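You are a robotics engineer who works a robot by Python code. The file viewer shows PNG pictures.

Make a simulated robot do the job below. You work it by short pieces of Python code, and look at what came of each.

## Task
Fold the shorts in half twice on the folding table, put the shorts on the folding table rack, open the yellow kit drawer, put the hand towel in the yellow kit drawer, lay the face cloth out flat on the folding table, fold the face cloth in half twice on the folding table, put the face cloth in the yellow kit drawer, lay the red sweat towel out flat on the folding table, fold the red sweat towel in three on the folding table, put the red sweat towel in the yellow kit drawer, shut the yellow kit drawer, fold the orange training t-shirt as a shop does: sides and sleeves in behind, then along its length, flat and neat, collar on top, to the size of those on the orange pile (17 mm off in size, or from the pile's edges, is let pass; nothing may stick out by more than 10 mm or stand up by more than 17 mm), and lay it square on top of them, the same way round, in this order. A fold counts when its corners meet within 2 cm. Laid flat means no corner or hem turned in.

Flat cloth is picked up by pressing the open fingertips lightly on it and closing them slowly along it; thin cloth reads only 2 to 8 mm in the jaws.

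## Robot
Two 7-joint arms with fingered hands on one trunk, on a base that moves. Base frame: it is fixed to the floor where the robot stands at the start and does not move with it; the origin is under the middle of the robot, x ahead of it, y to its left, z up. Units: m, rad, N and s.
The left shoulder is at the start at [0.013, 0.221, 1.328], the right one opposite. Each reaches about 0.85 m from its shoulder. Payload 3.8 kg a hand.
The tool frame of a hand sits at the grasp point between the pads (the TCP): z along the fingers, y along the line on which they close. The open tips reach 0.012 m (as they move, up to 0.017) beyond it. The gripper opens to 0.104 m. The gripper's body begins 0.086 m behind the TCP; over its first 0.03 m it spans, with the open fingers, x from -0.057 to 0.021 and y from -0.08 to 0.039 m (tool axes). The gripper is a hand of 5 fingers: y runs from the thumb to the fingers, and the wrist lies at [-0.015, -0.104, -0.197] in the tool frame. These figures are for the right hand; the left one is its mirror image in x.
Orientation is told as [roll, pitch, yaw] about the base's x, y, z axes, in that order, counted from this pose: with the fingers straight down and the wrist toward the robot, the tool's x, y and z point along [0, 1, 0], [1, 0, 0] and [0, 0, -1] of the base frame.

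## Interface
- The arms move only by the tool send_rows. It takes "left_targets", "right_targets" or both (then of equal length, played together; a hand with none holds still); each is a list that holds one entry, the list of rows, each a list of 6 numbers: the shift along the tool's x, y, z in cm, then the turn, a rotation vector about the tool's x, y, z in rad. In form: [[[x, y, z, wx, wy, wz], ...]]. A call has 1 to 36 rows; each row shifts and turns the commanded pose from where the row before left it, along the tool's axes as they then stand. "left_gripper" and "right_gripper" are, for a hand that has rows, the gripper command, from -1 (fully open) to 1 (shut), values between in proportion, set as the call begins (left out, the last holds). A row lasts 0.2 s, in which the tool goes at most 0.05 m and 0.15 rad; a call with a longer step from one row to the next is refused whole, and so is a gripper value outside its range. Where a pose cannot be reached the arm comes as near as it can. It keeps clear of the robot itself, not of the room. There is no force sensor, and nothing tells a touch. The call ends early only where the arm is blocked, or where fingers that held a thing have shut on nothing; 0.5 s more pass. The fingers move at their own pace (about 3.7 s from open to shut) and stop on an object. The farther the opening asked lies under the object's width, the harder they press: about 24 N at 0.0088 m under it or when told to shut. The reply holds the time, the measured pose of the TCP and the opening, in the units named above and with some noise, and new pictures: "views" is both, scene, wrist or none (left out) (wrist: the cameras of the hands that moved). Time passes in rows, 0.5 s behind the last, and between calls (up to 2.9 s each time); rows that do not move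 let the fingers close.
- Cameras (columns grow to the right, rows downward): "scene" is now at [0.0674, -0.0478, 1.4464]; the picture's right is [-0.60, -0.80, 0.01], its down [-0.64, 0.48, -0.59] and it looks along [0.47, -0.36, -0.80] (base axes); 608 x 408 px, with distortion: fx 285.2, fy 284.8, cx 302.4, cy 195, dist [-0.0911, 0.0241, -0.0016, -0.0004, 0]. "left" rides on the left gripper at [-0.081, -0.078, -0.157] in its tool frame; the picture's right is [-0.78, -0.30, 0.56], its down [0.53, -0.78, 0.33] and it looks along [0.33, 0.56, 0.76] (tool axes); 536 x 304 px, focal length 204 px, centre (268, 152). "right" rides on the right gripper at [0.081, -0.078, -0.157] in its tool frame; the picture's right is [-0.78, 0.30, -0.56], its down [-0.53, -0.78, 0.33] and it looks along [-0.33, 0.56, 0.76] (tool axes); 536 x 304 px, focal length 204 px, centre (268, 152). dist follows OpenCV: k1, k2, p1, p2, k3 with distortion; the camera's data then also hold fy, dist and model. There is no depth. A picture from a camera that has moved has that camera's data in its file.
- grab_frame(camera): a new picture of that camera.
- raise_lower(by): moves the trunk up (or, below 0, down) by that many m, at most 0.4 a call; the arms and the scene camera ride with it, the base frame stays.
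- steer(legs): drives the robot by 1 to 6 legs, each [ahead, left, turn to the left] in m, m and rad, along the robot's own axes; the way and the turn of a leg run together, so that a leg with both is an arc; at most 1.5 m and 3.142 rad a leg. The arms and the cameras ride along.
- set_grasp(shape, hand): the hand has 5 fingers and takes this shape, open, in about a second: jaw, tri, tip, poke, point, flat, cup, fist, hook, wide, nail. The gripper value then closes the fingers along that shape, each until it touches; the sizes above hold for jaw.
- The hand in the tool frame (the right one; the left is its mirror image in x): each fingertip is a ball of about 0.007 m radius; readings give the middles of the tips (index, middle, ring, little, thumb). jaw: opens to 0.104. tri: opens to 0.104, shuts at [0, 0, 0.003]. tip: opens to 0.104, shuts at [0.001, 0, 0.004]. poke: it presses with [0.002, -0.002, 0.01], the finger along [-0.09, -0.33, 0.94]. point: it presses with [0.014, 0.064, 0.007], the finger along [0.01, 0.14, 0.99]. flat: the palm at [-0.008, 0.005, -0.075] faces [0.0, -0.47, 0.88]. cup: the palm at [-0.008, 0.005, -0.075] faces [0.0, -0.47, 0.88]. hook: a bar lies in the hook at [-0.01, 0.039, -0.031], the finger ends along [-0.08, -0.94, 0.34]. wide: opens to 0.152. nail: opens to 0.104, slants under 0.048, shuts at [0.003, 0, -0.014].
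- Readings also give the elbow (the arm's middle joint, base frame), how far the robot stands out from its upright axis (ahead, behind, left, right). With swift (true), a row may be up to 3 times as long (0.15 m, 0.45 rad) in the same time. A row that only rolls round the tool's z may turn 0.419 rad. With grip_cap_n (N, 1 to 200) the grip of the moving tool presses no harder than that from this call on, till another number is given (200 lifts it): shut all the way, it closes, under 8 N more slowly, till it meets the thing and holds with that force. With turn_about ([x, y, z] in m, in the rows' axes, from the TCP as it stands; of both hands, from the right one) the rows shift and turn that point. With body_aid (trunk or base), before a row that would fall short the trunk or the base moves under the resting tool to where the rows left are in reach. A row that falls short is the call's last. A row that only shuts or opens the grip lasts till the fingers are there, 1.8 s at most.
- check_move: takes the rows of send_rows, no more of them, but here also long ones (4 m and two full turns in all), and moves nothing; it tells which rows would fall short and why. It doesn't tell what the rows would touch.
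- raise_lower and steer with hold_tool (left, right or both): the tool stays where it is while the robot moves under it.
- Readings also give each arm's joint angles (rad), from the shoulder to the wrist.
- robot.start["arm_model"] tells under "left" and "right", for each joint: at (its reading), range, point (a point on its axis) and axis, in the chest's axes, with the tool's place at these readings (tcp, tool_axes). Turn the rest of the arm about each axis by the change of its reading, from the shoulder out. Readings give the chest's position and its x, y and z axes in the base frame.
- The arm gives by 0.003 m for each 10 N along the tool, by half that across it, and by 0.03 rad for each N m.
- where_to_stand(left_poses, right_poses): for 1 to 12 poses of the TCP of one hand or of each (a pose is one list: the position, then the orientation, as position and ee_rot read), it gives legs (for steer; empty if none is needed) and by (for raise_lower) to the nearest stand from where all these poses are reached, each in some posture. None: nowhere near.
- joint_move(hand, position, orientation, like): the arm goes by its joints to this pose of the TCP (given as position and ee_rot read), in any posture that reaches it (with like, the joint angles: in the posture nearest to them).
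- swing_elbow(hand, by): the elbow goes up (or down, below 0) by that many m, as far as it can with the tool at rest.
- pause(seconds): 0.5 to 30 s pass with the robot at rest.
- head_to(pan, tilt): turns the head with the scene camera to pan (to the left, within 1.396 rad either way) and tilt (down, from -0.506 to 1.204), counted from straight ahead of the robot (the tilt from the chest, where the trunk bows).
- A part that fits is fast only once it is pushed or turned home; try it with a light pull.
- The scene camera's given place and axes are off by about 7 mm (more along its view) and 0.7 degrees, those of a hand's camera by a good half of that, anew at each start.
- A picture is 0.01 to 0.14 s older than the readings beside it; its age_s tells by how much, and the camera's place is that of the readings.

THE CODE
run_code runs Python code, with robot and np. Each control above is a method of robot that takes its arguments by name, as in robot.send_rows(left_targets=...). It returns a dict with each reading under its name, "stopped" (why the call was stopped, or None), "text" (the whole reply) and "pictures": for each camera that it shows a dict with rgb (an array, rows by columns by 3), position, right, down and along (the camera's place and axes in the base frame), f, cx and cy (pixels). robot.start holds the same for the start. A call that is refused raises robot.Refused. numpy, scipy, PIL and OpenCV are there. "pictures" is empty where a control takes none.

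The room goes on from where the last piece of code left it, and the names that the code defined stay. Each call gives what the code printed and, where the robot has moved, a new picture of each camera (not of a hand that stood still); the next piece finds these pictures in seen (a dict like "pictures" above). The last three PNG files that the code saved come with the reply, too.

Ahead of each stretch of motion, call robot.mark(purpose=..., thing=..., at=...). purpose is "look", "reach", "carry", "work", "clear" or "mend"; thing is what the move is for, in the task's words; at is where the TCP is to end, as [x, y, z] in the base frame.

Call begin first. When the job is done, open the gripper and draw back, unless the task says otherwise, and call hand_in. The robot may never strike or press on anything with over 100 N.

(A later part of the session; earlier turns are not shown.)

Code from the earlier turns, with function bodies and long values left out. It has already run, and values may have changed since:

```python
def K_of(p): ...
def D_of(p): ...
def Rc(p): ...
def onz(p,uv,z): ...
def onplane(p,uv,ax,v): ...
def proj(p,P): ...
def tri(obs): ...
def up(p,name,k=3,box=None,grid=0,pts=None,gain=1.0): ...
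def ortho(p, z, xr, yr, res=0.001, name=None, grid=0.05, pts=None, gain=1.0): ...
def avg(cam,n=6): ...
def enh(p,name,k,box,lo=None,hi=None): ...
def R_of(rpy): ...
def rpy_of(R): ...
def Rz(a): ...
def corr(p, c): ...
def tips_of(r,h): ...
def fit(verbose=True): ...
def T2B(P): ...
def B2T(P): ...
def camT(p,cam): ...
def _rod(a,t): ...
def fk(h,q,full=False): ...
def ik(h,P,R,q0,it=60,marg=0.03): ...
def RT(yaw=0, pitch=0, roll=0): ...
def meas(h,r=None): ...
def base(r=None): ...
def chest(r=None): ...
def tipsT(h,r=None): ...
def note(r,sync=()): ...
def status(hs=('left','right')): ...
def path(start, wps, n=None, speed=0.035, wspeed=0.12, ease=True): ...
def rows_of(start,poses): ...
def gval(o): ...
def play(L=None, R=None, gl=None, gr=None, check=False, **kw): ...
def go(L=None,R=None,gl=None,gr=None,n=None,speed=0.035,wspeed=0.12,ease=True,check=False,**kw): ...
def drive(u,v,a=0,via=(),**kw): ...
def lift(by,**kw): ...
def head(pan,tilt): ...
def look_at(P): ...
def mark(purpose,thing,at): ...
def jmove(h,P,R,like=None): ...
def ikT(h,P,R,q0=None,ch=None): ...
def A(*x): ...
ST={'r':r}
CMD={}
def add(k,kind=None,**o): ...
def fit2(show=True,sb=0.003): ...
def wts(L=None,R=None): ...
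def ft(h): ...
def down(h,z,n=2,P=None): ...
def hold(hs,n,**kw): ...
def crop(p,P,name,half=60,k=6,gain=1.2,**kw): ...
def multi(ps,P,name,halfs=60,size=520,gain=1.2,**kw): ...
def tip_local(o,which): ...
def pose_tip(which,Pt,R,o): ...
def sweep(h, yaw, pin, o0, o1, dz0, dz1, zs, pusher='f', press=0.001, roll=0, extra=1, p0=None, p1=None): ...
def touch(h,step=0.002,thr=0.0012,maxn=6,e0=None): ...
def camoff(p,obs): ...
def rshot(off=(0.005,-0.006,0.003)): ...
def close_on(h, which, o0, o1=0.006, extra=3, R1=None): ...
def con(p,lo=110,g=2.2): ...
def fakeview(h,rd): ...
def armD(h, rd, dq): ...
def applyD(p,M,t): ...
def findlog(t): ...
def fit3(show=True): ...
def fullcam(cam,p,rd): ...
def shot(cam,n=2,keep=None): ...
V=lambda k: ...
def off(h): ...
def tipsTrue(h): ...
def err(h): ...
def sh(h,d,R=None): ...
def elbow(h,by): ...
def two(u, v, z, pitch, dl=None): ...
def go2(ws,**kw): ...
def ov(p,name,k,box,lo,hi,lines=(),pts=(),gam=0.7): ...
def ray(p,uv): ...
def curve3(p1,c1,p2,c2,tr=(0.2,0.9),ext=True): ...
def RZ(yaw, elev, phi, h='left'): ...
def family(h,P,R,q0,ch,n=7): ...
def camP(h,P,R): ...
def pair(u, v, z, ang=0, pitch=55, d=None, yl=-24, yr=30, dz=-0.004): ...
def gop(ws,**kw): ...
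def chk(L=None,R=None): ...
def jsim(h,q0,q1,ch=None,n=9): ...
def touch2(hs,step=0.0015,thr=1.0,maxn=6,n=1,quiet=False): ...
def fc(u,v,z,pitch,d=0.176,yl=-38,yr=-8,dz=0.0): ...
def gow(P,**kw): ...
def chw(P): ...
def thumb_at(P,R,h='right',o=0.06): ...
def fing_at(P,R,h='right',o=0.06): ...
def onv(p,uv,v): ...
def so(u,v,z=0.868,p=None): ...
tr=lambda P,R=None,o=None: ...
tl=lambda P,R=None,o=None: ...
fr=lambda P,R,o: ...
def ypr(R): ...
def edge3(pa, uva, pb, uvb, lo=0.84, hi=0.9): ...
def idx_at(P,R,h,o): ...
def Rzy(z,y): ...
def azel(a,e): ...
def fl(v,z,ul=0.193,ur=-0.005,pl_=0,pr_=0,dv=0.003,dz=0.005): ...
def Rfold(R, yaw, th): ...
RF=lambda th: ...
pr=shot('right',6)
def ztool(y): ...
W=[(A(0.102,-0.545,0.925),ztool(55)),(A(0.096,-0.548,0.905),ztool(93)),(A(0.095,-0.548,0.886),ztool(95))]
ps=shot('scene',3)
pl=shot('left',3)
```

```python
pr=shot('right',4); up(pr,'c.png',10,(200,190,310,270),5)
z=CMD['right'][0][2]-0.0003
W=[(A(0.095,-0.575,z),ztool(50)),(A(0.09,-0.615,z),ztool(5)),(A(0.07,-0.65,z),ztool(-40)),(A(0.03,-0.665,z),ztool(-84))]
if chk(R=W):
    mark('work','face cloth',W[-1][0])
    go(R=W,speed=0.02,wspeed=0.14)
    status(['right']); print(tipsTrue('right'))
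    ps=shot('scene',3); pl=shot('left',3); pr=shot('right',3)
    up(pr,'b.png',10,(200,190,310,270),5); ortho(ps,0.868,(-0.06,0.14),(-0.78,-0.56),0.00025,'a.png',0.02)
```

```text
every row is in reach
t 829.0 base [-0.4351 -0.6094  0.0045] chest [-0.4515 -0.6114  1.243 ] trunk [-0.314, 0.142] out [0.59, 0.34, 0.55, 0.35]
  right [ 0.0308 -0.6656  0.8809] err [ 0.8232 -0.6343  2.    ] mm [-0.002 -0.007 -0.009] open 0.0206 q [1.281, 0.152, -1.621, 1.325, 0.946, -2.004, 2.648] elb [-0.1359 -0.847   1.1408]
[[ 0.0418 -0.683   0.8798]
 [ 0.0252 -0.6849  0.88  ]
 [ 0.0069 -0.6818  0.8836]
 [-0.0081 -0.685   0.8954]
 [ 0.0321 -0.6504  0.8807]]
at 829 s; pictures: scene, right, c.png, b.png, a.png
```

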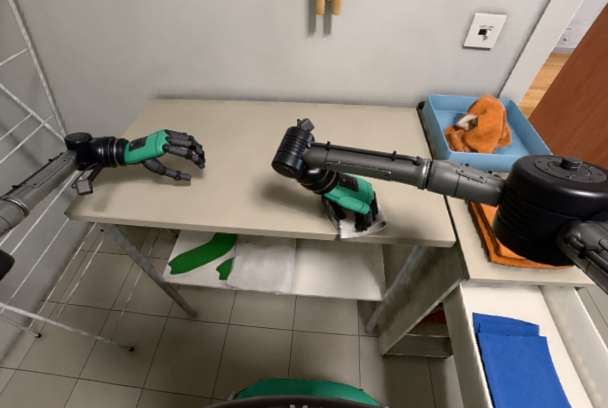

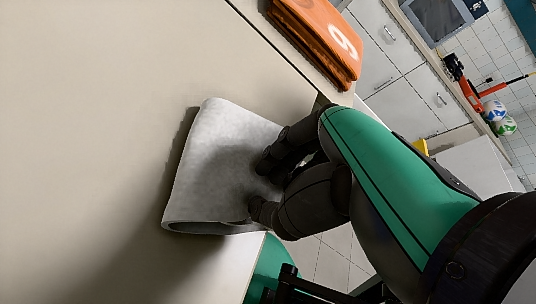

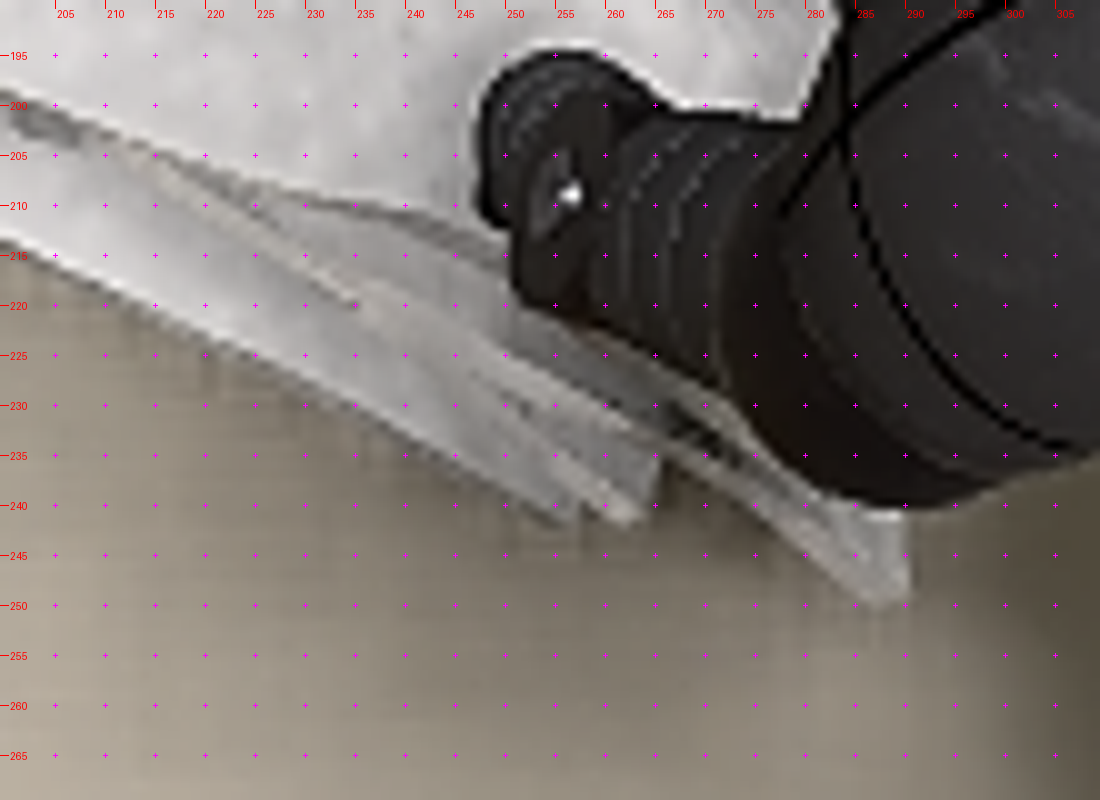

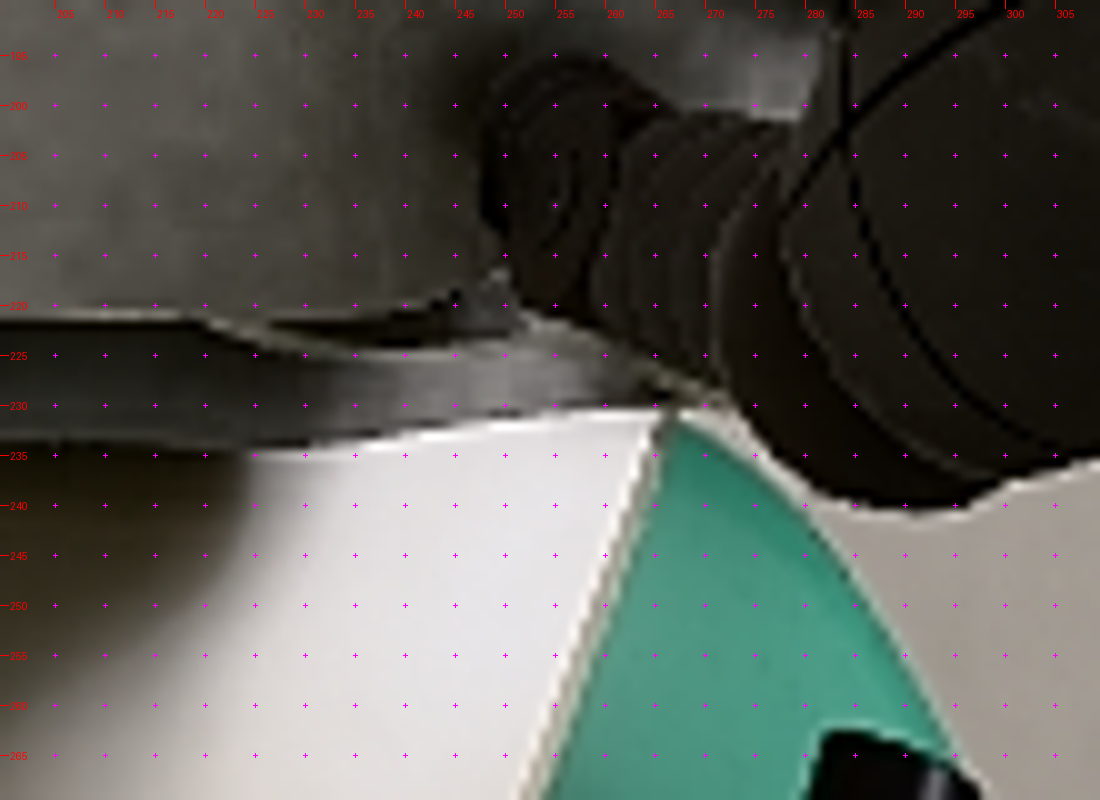

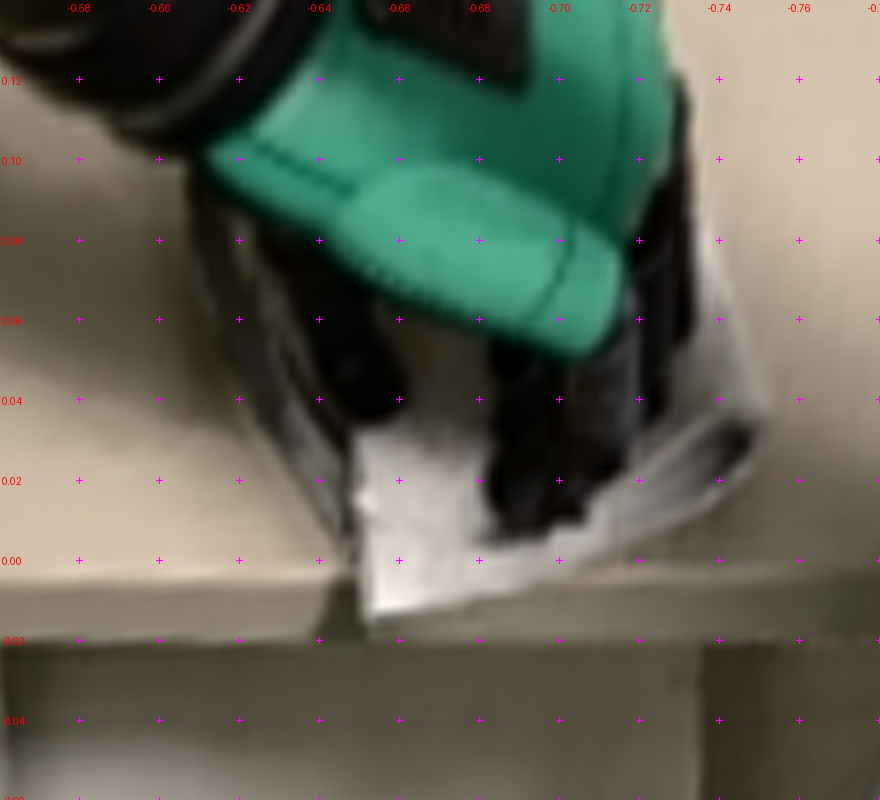

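```python
z=CMD['right'][0][2]
W=[(A(0.018,-0.668,z),ztool(-84))]
WR=[(A(0.018,-0.668,z+0.035),ztool(-80)),(A(-0.01,-0.69,0.93),RT(-35,25)),(A(-0.06,-0.70,0.90),RT(12,58))]
WL=[(A(0.09,-0.33,0.93),RT(-76,42)),(A(0.07,-0.40,0.925),RT(-78,45)),(A(0.05,-0.50,0.92),RT(-80,48))]
if chk(R=W+WR) and chk(L=WL):
    go(R=W,n=4)
    mark('reach','face cloth',WR[-1][0])
    go(L=WL,R=WR,speed=0.025,wspeed=0.14,gr=gval(0.04))
    status()
    ps=shot('scene',4); pl=shot('left',4); pr=shot('right',4)
    up(pl,'b.png',7,(260,60,420,200),10); up(pr,'c.png',6,(150,100,330,260),10); ortho(ps,0.868,(-0.06,0.16),(-0.78,-0.56),0.00025,'a.png',0.02)
```

```text
every row is in reach
every row is in reach
t 834.4 base [-0.4351 -0.6093  0.0045] chest [-0.4515 -0.6117  1.2435] trunk [-0.314, 0.142] out [0.54, 0.34, 0.48, 0.44]
  left [ 0.049  -0.5002  0.9203] err [-1.0458 -0.2121  0.3   ] mm [-0.     0.001  0.002] open 0.0396 q [0.552, 0.75, -0.719, 1.34, 2.463, -1.063, -1.73] elb [-0.2851 -0.2054  1.0529]
  right [-0.0597 -0.7     0.9009] err [0.2845 0.03   0.9   ] mm [ 0.    -0.006 -0.003] open 0.0404 q [1.333, 0.565, -2.555, 2.103, -0.901, -1.862, 2.265] elb [-0.1731 -0.9743  1.1451]
at 834 s; pictures: scene, right, left, b.png, c.png, a.png
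```

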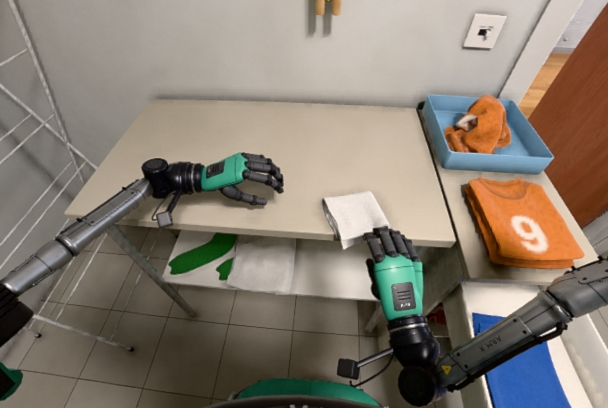

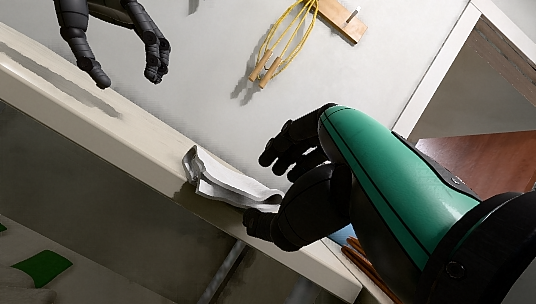

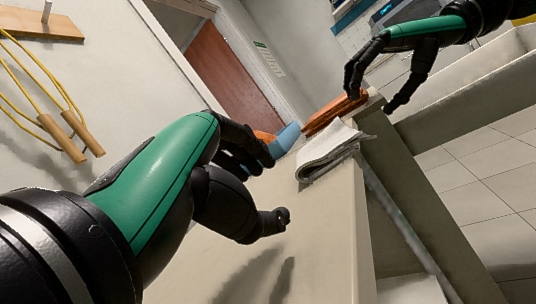

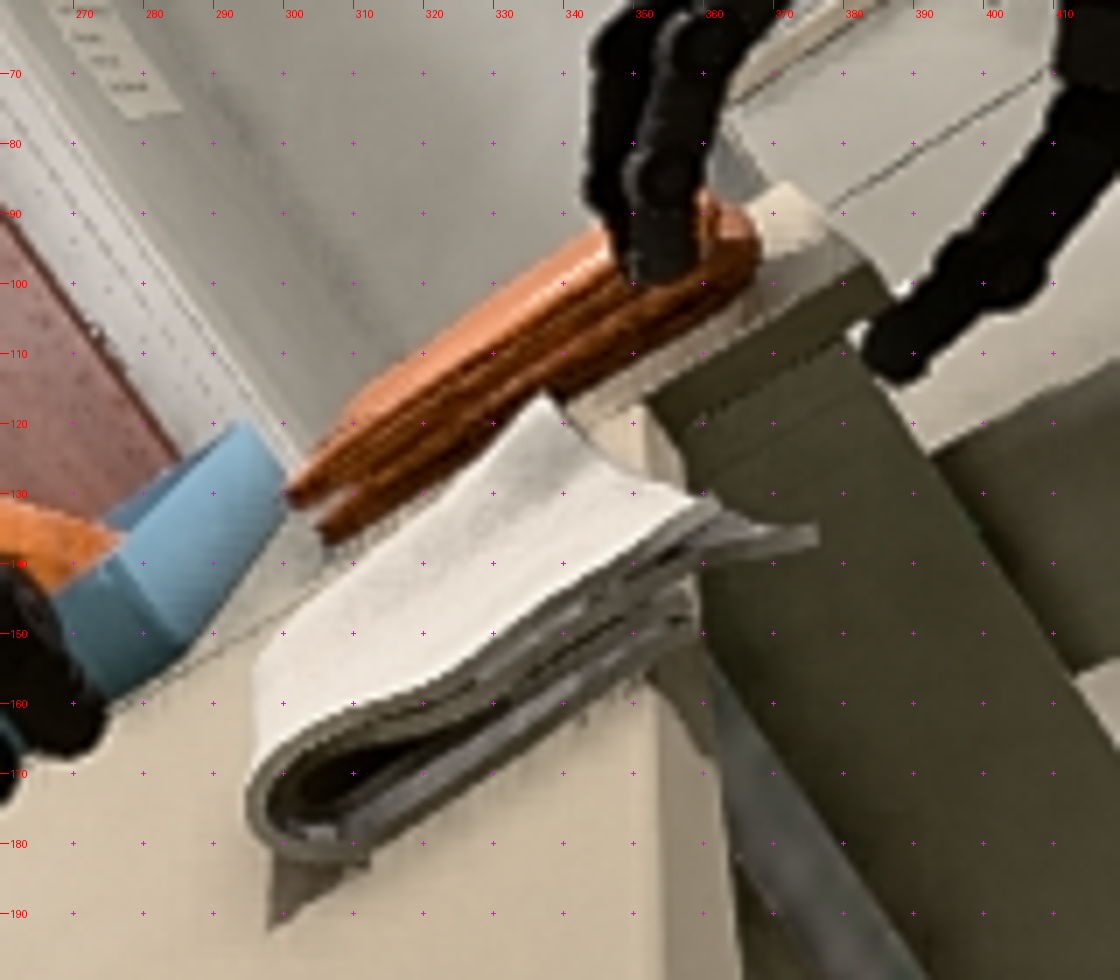

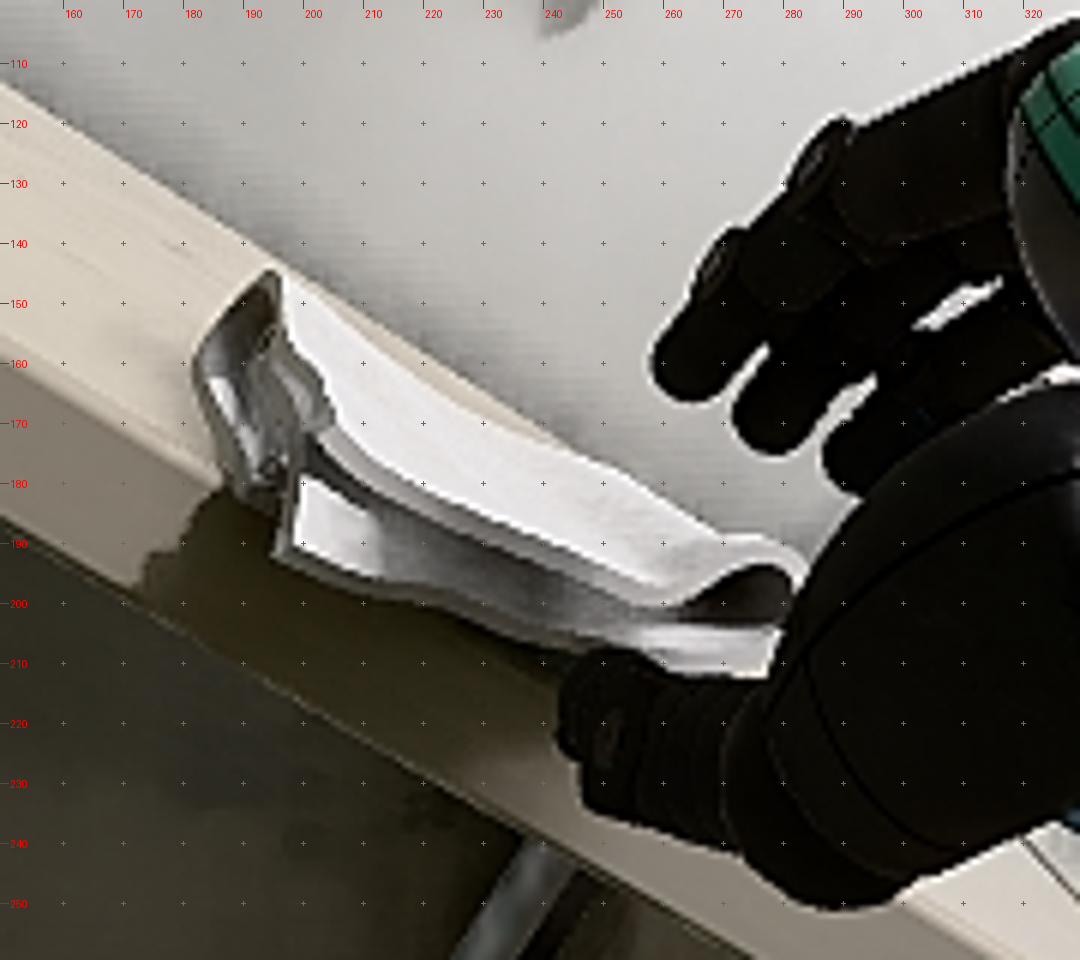

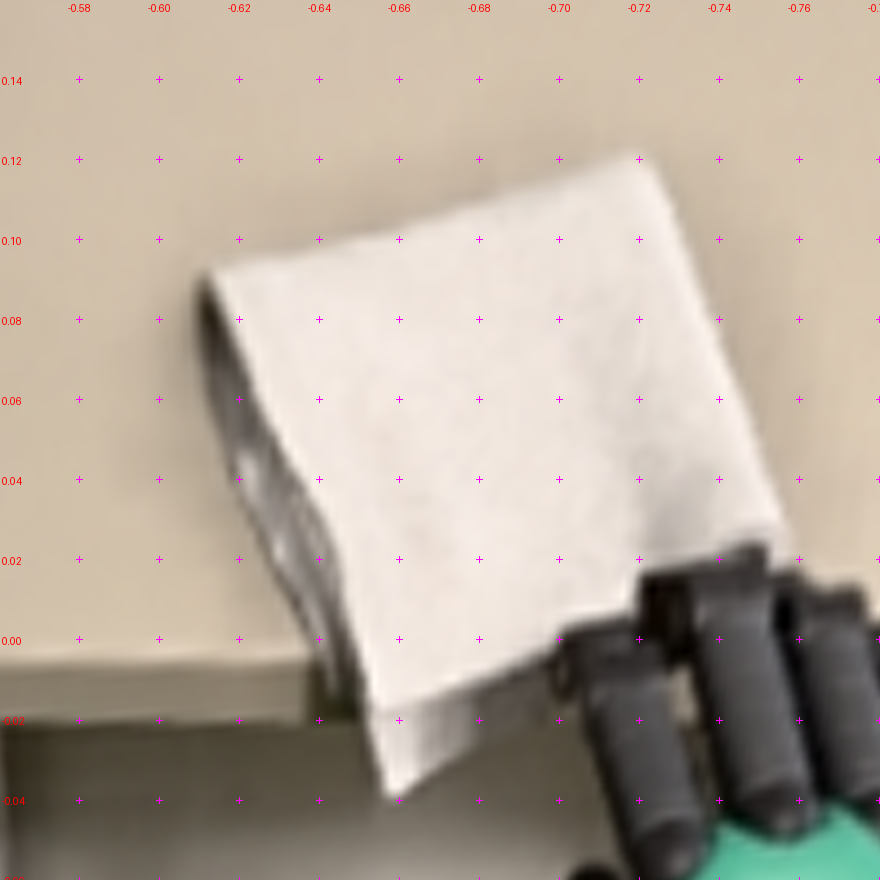

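```python
for nm,o_ in dict(second=[(ps,so(-0.040,-0.658,0.868)),(pl,(376.5,135)),(pr,(198,190))],top=[(ps,so(-0.018,-0.655,0.868)),(pl,(361,130.5)),(pr,(204,170))],
   third=[(pl,(358.5,144)),(pr,(196,177))],bottom=[(pl,(357,148.5)),(pr,(192,181.5))],fold=[(ps,so(0.091,-0.611,0.868)),(pl,(295,174))],tube=[(pl,(337,115.5)),(pr,(276,188.5))]).items(): print(nm,tri(o_))
print('second edge'); E2=edge3(ps,[so(u,v,0.868) for u,v in[(-0.034,-0.668),(-0.027,-0.68),(-0.0215,-0.692)]],pr,[(198,190),(212,196),(222,198.5),(235,203),(248,205)],0.83,0.89)
print('top edge'); E1=edge3(ps,[so(u,v,0.868) for u,v in[(-0.0145,-0.668),(-0.011,-0.68),(-0.005,-0.692),(-0.003,-0.699)]],pr,[(204,170),(215,178),(230,185),(245,192),(260,197)],0.85,0.90)
```

```text
second (array([-0.039 , -0.6568,  0.865 ]), [array([-0.8,  0.2]), array([-0.9, -0.6]), array([0.5, 1.4])])
top (array([-0.0268, -0.6513,  0.8822]), [array([-1.2, -0. ]), array([-0.1, -0.4]), array([1.7, 1.4])])
third (array([-0.0146, -0.6452,  0.8689]), [array([-0.5, -0.6]), array([-0.9,  0.7])])
bottom (array([-0.0099, -0.6444,  0.863 ]), [array([0.1, 0.1]), array([ 0.1, -0.1])])
fold (array([ 0.0779, -0.6109,  0.8831]), [array([0. , 0.2]), array([-0.2, -0. ])])
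tube (array([ 0.0011, -0.7291,  0.905 ]), [array([0.3, 0.4]), array([ 0.5, -0.5])])
second edge
[348.4392 246.972 ] [-0.0328 -0.6683  0.866 ] 0.1
[354.3153 244.3425] [-0.027 -0.68   0.868] 0.1
[360.1347 242.3779] [-0.0223 -0.6918  0.8692] 0.1
top edge
[348.3078 238.6984] [-0.0228 -0.6663  0.8812] 0.0
[354.1079 237.6178] [-0.0199 -0.6779  0.8821] 0.1
[359.8201 235.5156] [-0.0145 -0.6894  0.8827] 0.0
[363.153  234.9092] [-0.0128 -0.6962  0.8831] 0.1
at 834 s; pictures: none, as the robot has not moved
```

```python
elbow('right',-0.17)
ax=A(0.945,0.327,0); R1=RT(19,66); o=0.04; e0=A(0.0005,0,-0.0007)
Th=A(-0.0105,-0.686,0)
W=[thumb_at(Th-0.022*ax+A(0,0,0.846)+e0,R1,'right',o),thumb_at(Th+A(0,0,0.846)+e0,R1,'right',o),thumb_at(Th+A(0,0,0.858)+e0,R1,'right',o),thumb_at(Th+A(0,0,0.872)+e0,RT(19,62),'right',o)]
if chk(R=W):
    mark('mend','face cloth',W[-1][0])
    go(R=W,speed=0.010)
    status(['right']); print(tipsTrue('right'))
    pl=shot('left',4); pr=shot('right',4)
    up(pl,'b.png',9,(285,85,405,195),10); up(pr,'c.png',6,(170,120,330,260),10,gain=1.3)
```

```text
right elbow [-0.4755 -1.0036  1.012 ] [-0.314, 0.691, -0.726, 2.11, -1.717, -0.747, 1.972] ['right hand out of reach, approached as far as the arm can: row 1']
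every row is in reach
t 839.9 base [-0.4351 -0.6093  0.0045] chest [-0.4514 -0.6117  1.2429] trunk [-0.314, 0.142] out [0.54, 0.34, 0.48, 0.46]
  right [-0.0008 -0.6842  0.8964] err [ 0.0476 -0.3835  0.8923] mm [ 0.002 -0.001 -0.002] open 0.0404 q [-0.094, 0.66, -0.757, 1.922, -1.845, -0.634, 2.218] elb [-0.4252 -0.9962  0.9969]
[[ 0.014  -0.6712  0.9204]
 [ 0.0191 -0.6876  0.9205]
 [ 0.0206 -0.7055  0.9221]
 [ 0.0179 -0.723   0.9294]
 [-0.0108 -0.6863  0.8728]]
at 840 s; pictures: scene, right, b.png, c.png
```

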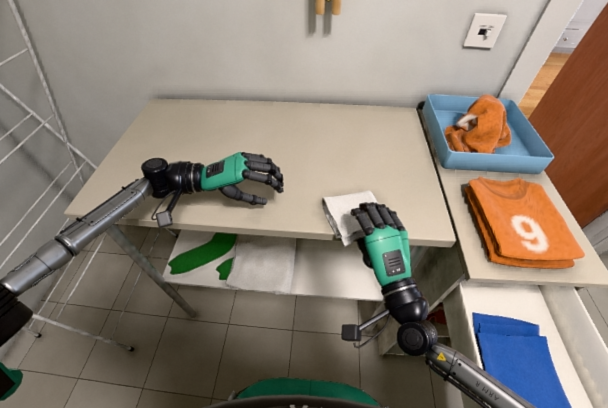

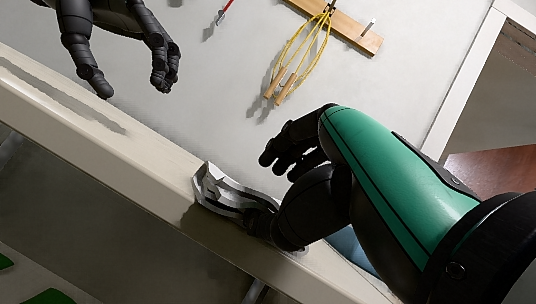

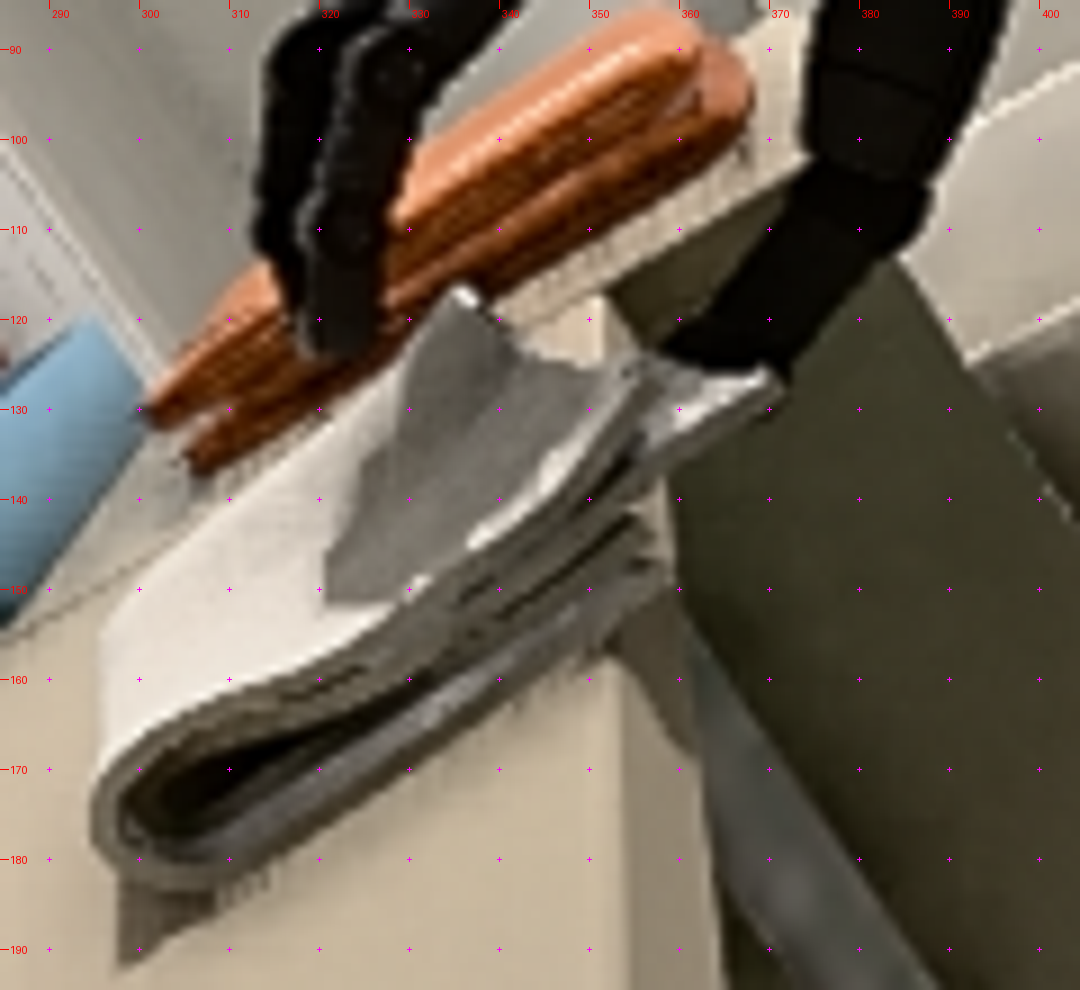

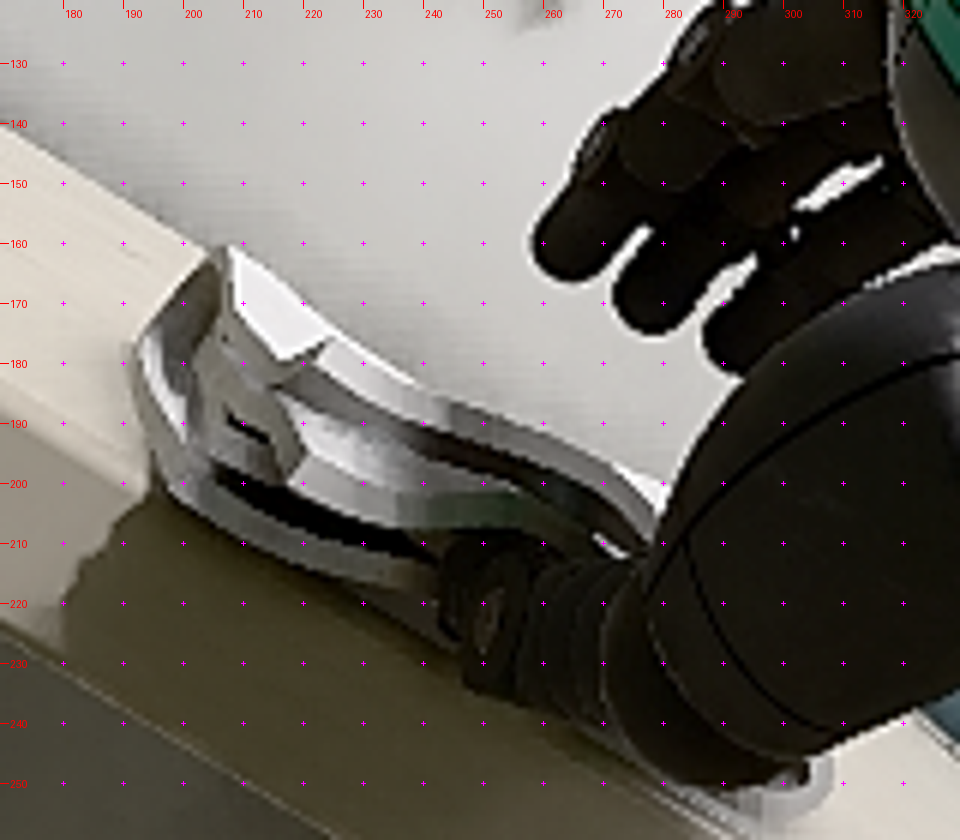

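```python
W=[thumb_at(Th-0.0035*ax+A(0,0,0.876)+e0,RT(19,60),'right',o),thumb_at(Th-0.001*ax+A(0,0,0.884)+e0,RT(19,58),'right',o)]
go(R=W,n=5)
print(tipsTrue('right')[[0,4]])
pl=shot('left',4); pr=shot('right',4)
up(pl,'b.png',9,(285,85,405,195),10); up(pr,'c.png',7,(170,130,320,270),10,gain=1.4)
```

```text
[[ 0.016  -0.6704  0.9304]
 [-0.0117 -0.6865  0.8848]]
at 841 s; pictures: scene, right, b.png, c.png
```

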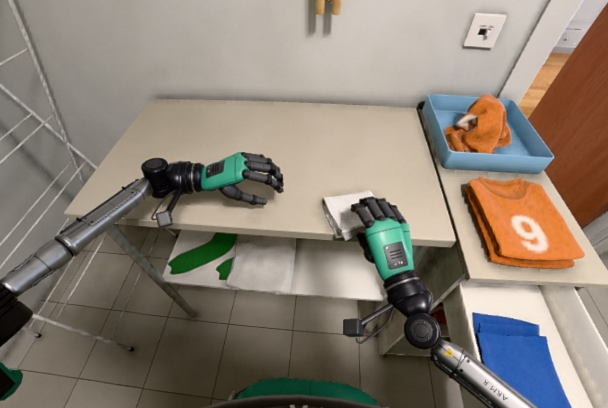

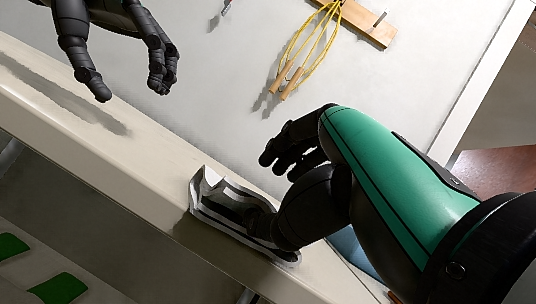

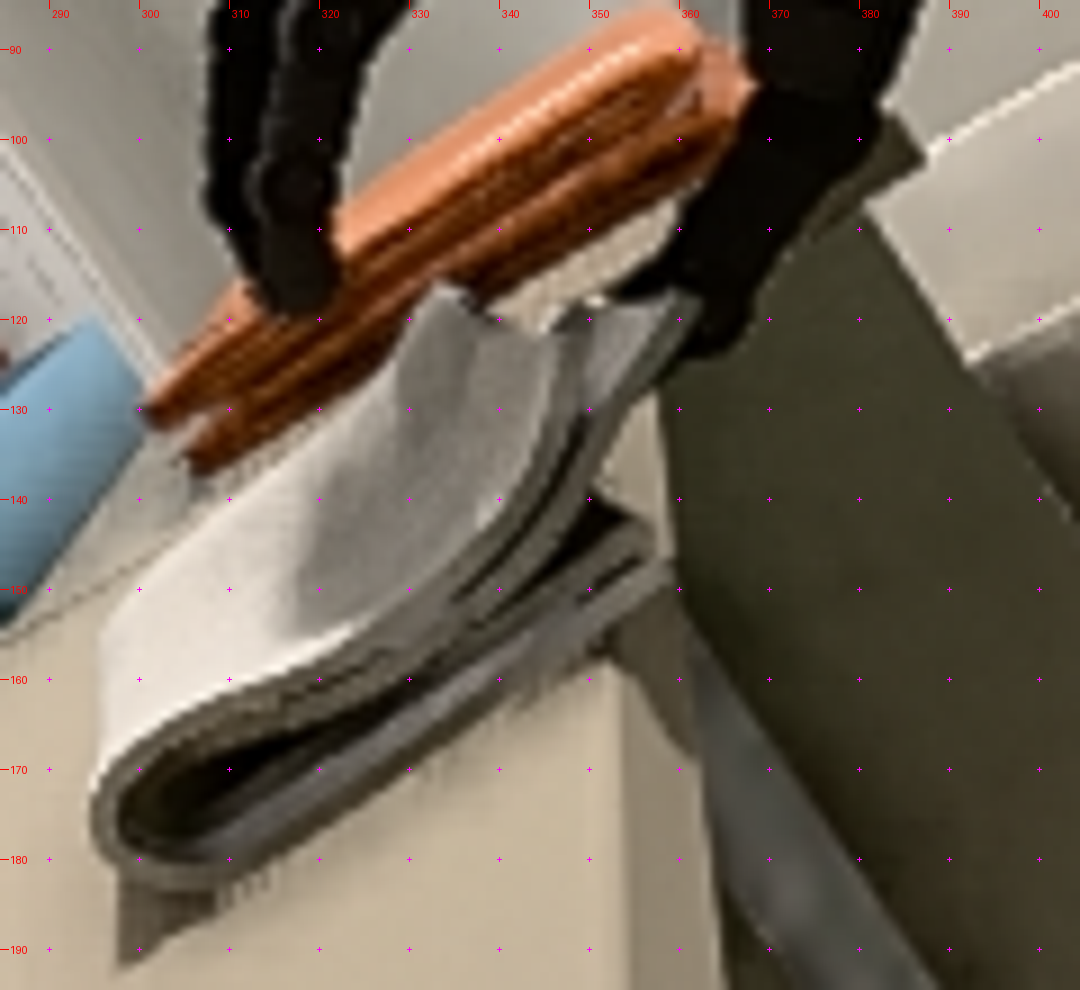

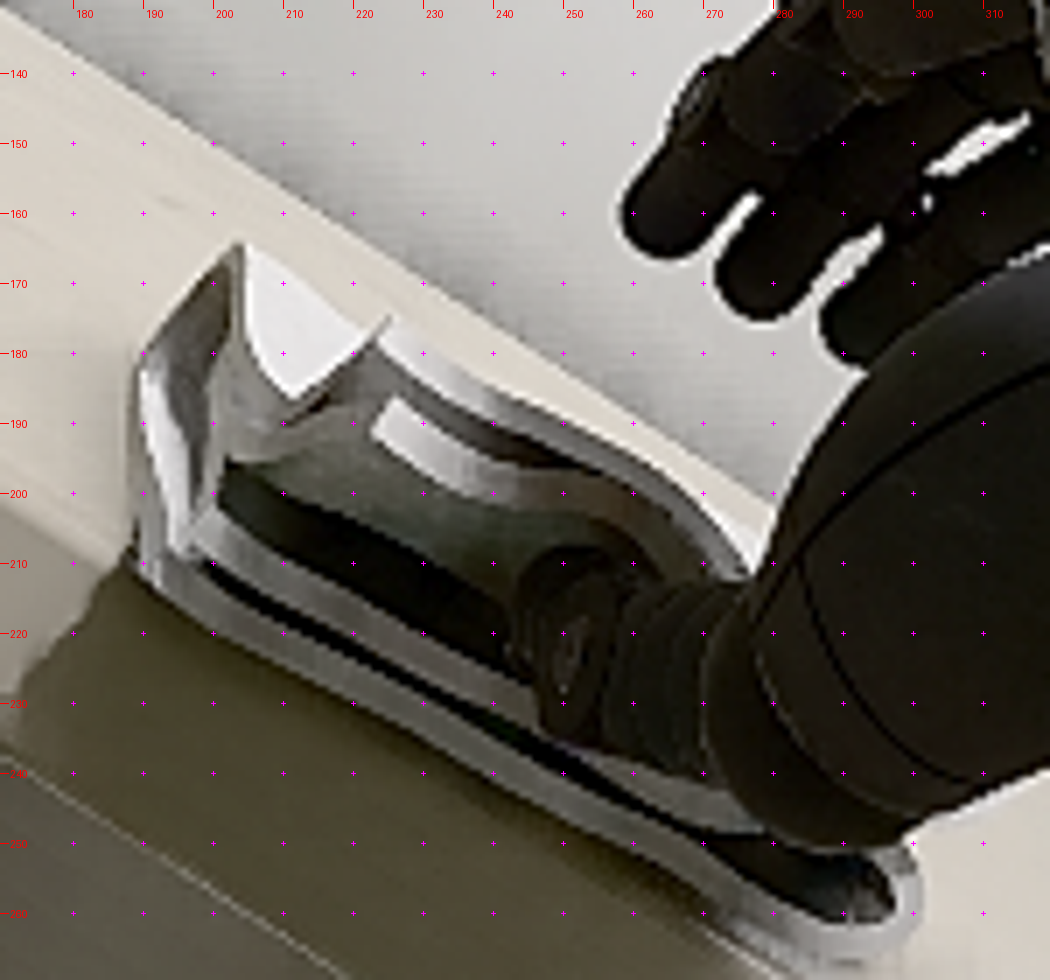

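```python
o2=0.02
W=[thumb_at(Th+0.007*ax+A(0,0,0.881)+e0,RT(19,54),'right',0.03),thumb_at(Th+0.015*ax+A(0,0,0.879)+e0,RT(19,50),'right',o2)]
go(R=W,n=5,ease=False,gr=gval(o2))
print(tipsTrue('right')[[0,1,4]])
pl=shot('left',4); pr=shot('right',4)
up(pl,'b.png',9,(285,85,405,195),10); up(pr,'c.png',7,(170,130,320,270),10,gain=1.4)
```

```text
[[ 0.0197 -0.6692  0.9036]
 [ 0.0263 -0.6846  0.9052]
 [ 0.0077 -0.679   0.8884]]
at 843 s; pictures: scene, right, b.png, c.png
```

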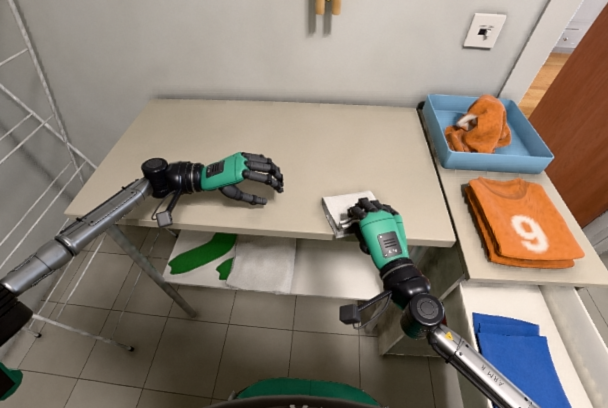

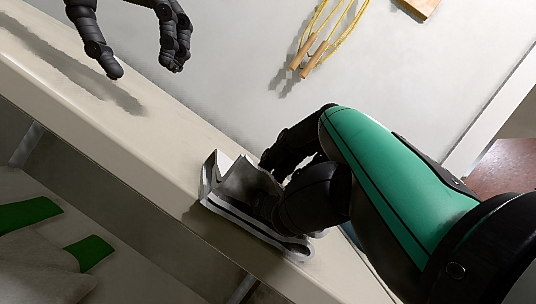

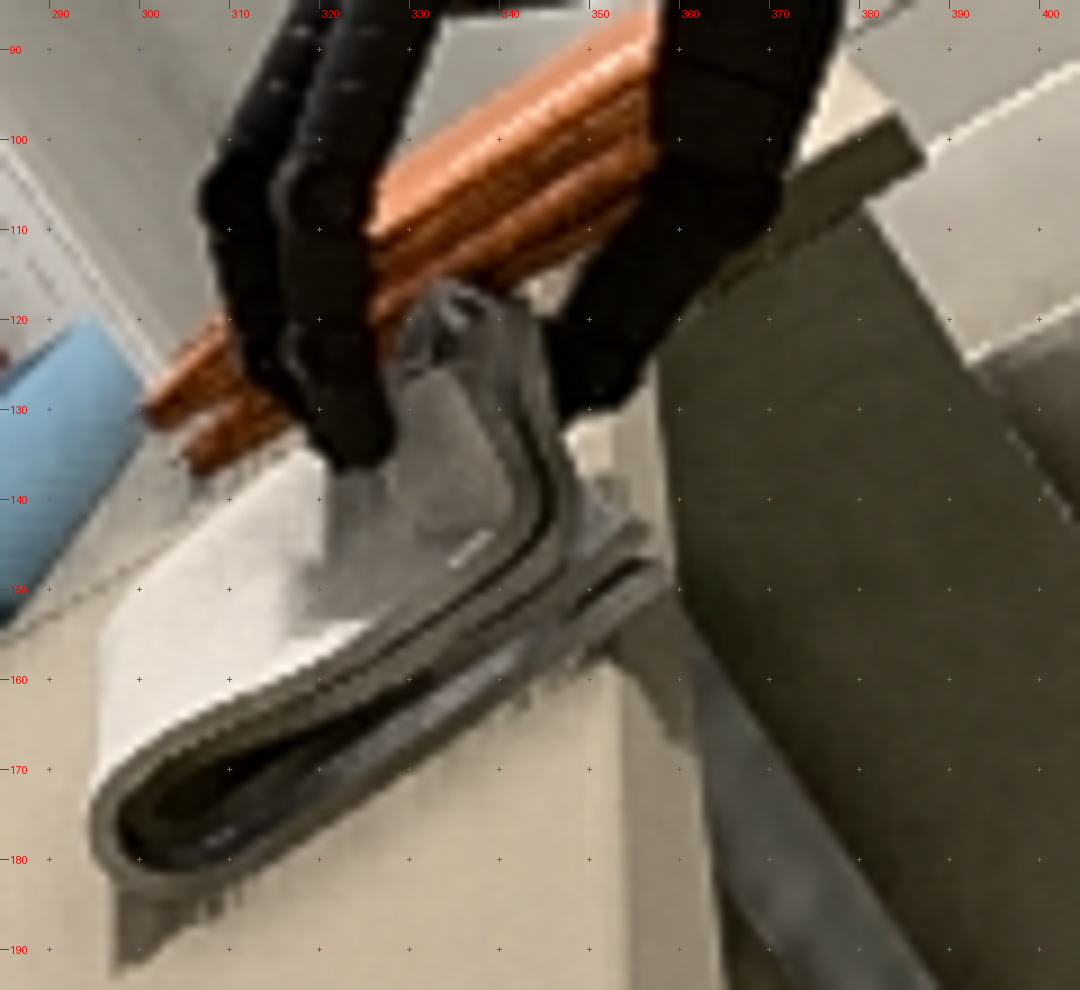

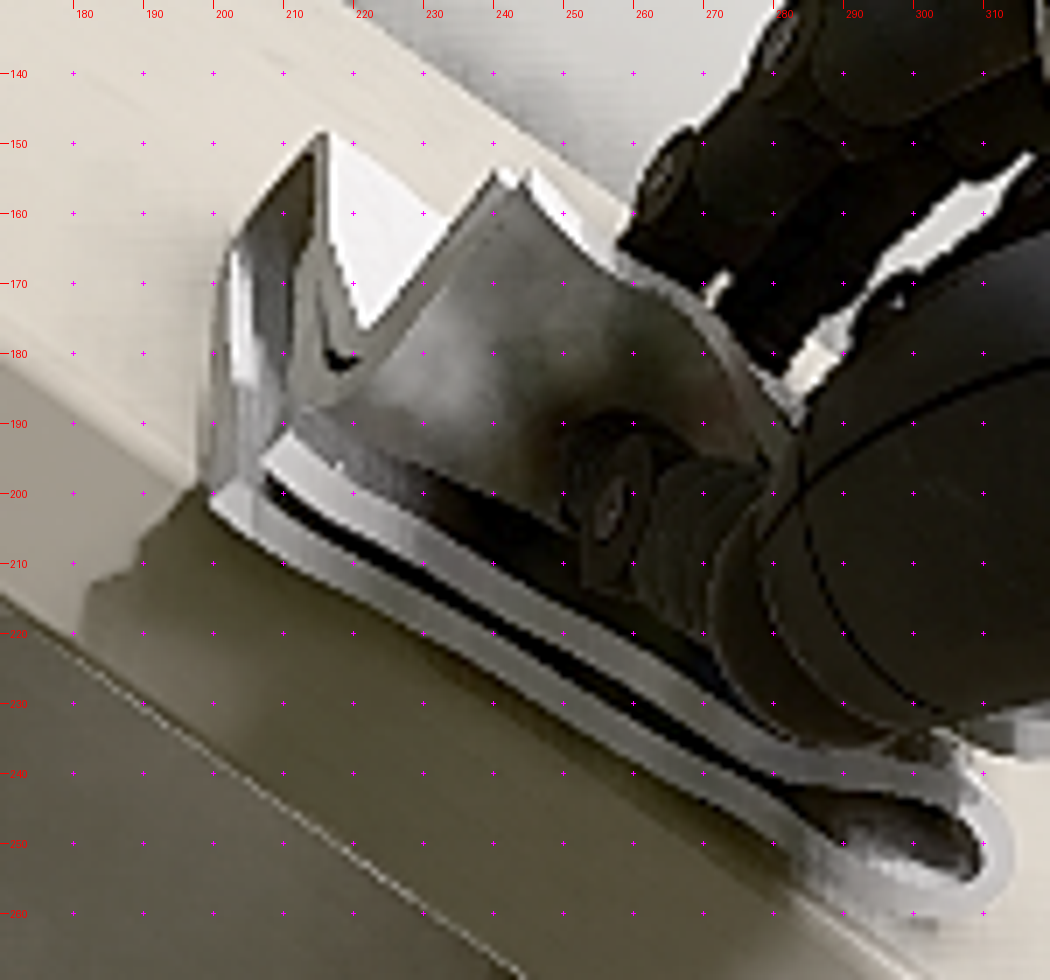

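```python
R7=RT(19,34)
W=[thumb_at(A(0.009,-0.679,0.8845)+e0,R7,'right',0.008)]
go(R=W,n=3,ease=False)
go(R=[thumb_at(A(0.0095,-0.679,0.8845)+e0,R7,'right',0.0)],n=5,gr=1.0)
print(tipsTrue('right')[[0,1,4]],ST['r']['right_opening'],err('right'))
pl=shot('left',4); pr=shot('right',4); ps=shot('scene',3)
up(pl,'b.png',9,(285,85,405,195),10); up(pr,'c.png',7,(170,130,330,280),10,gain=1.4)
```

```text
[[ 0.0189 -0.6683  0.8907]
 [ 0.0243 -0.6863  0.8901]
 [ 0.0104 -0.6799  0.8833]] 0.0 [-0.2  0.1  1.4]
at 847 s; pictures: scene, right, b.png, c.png
```

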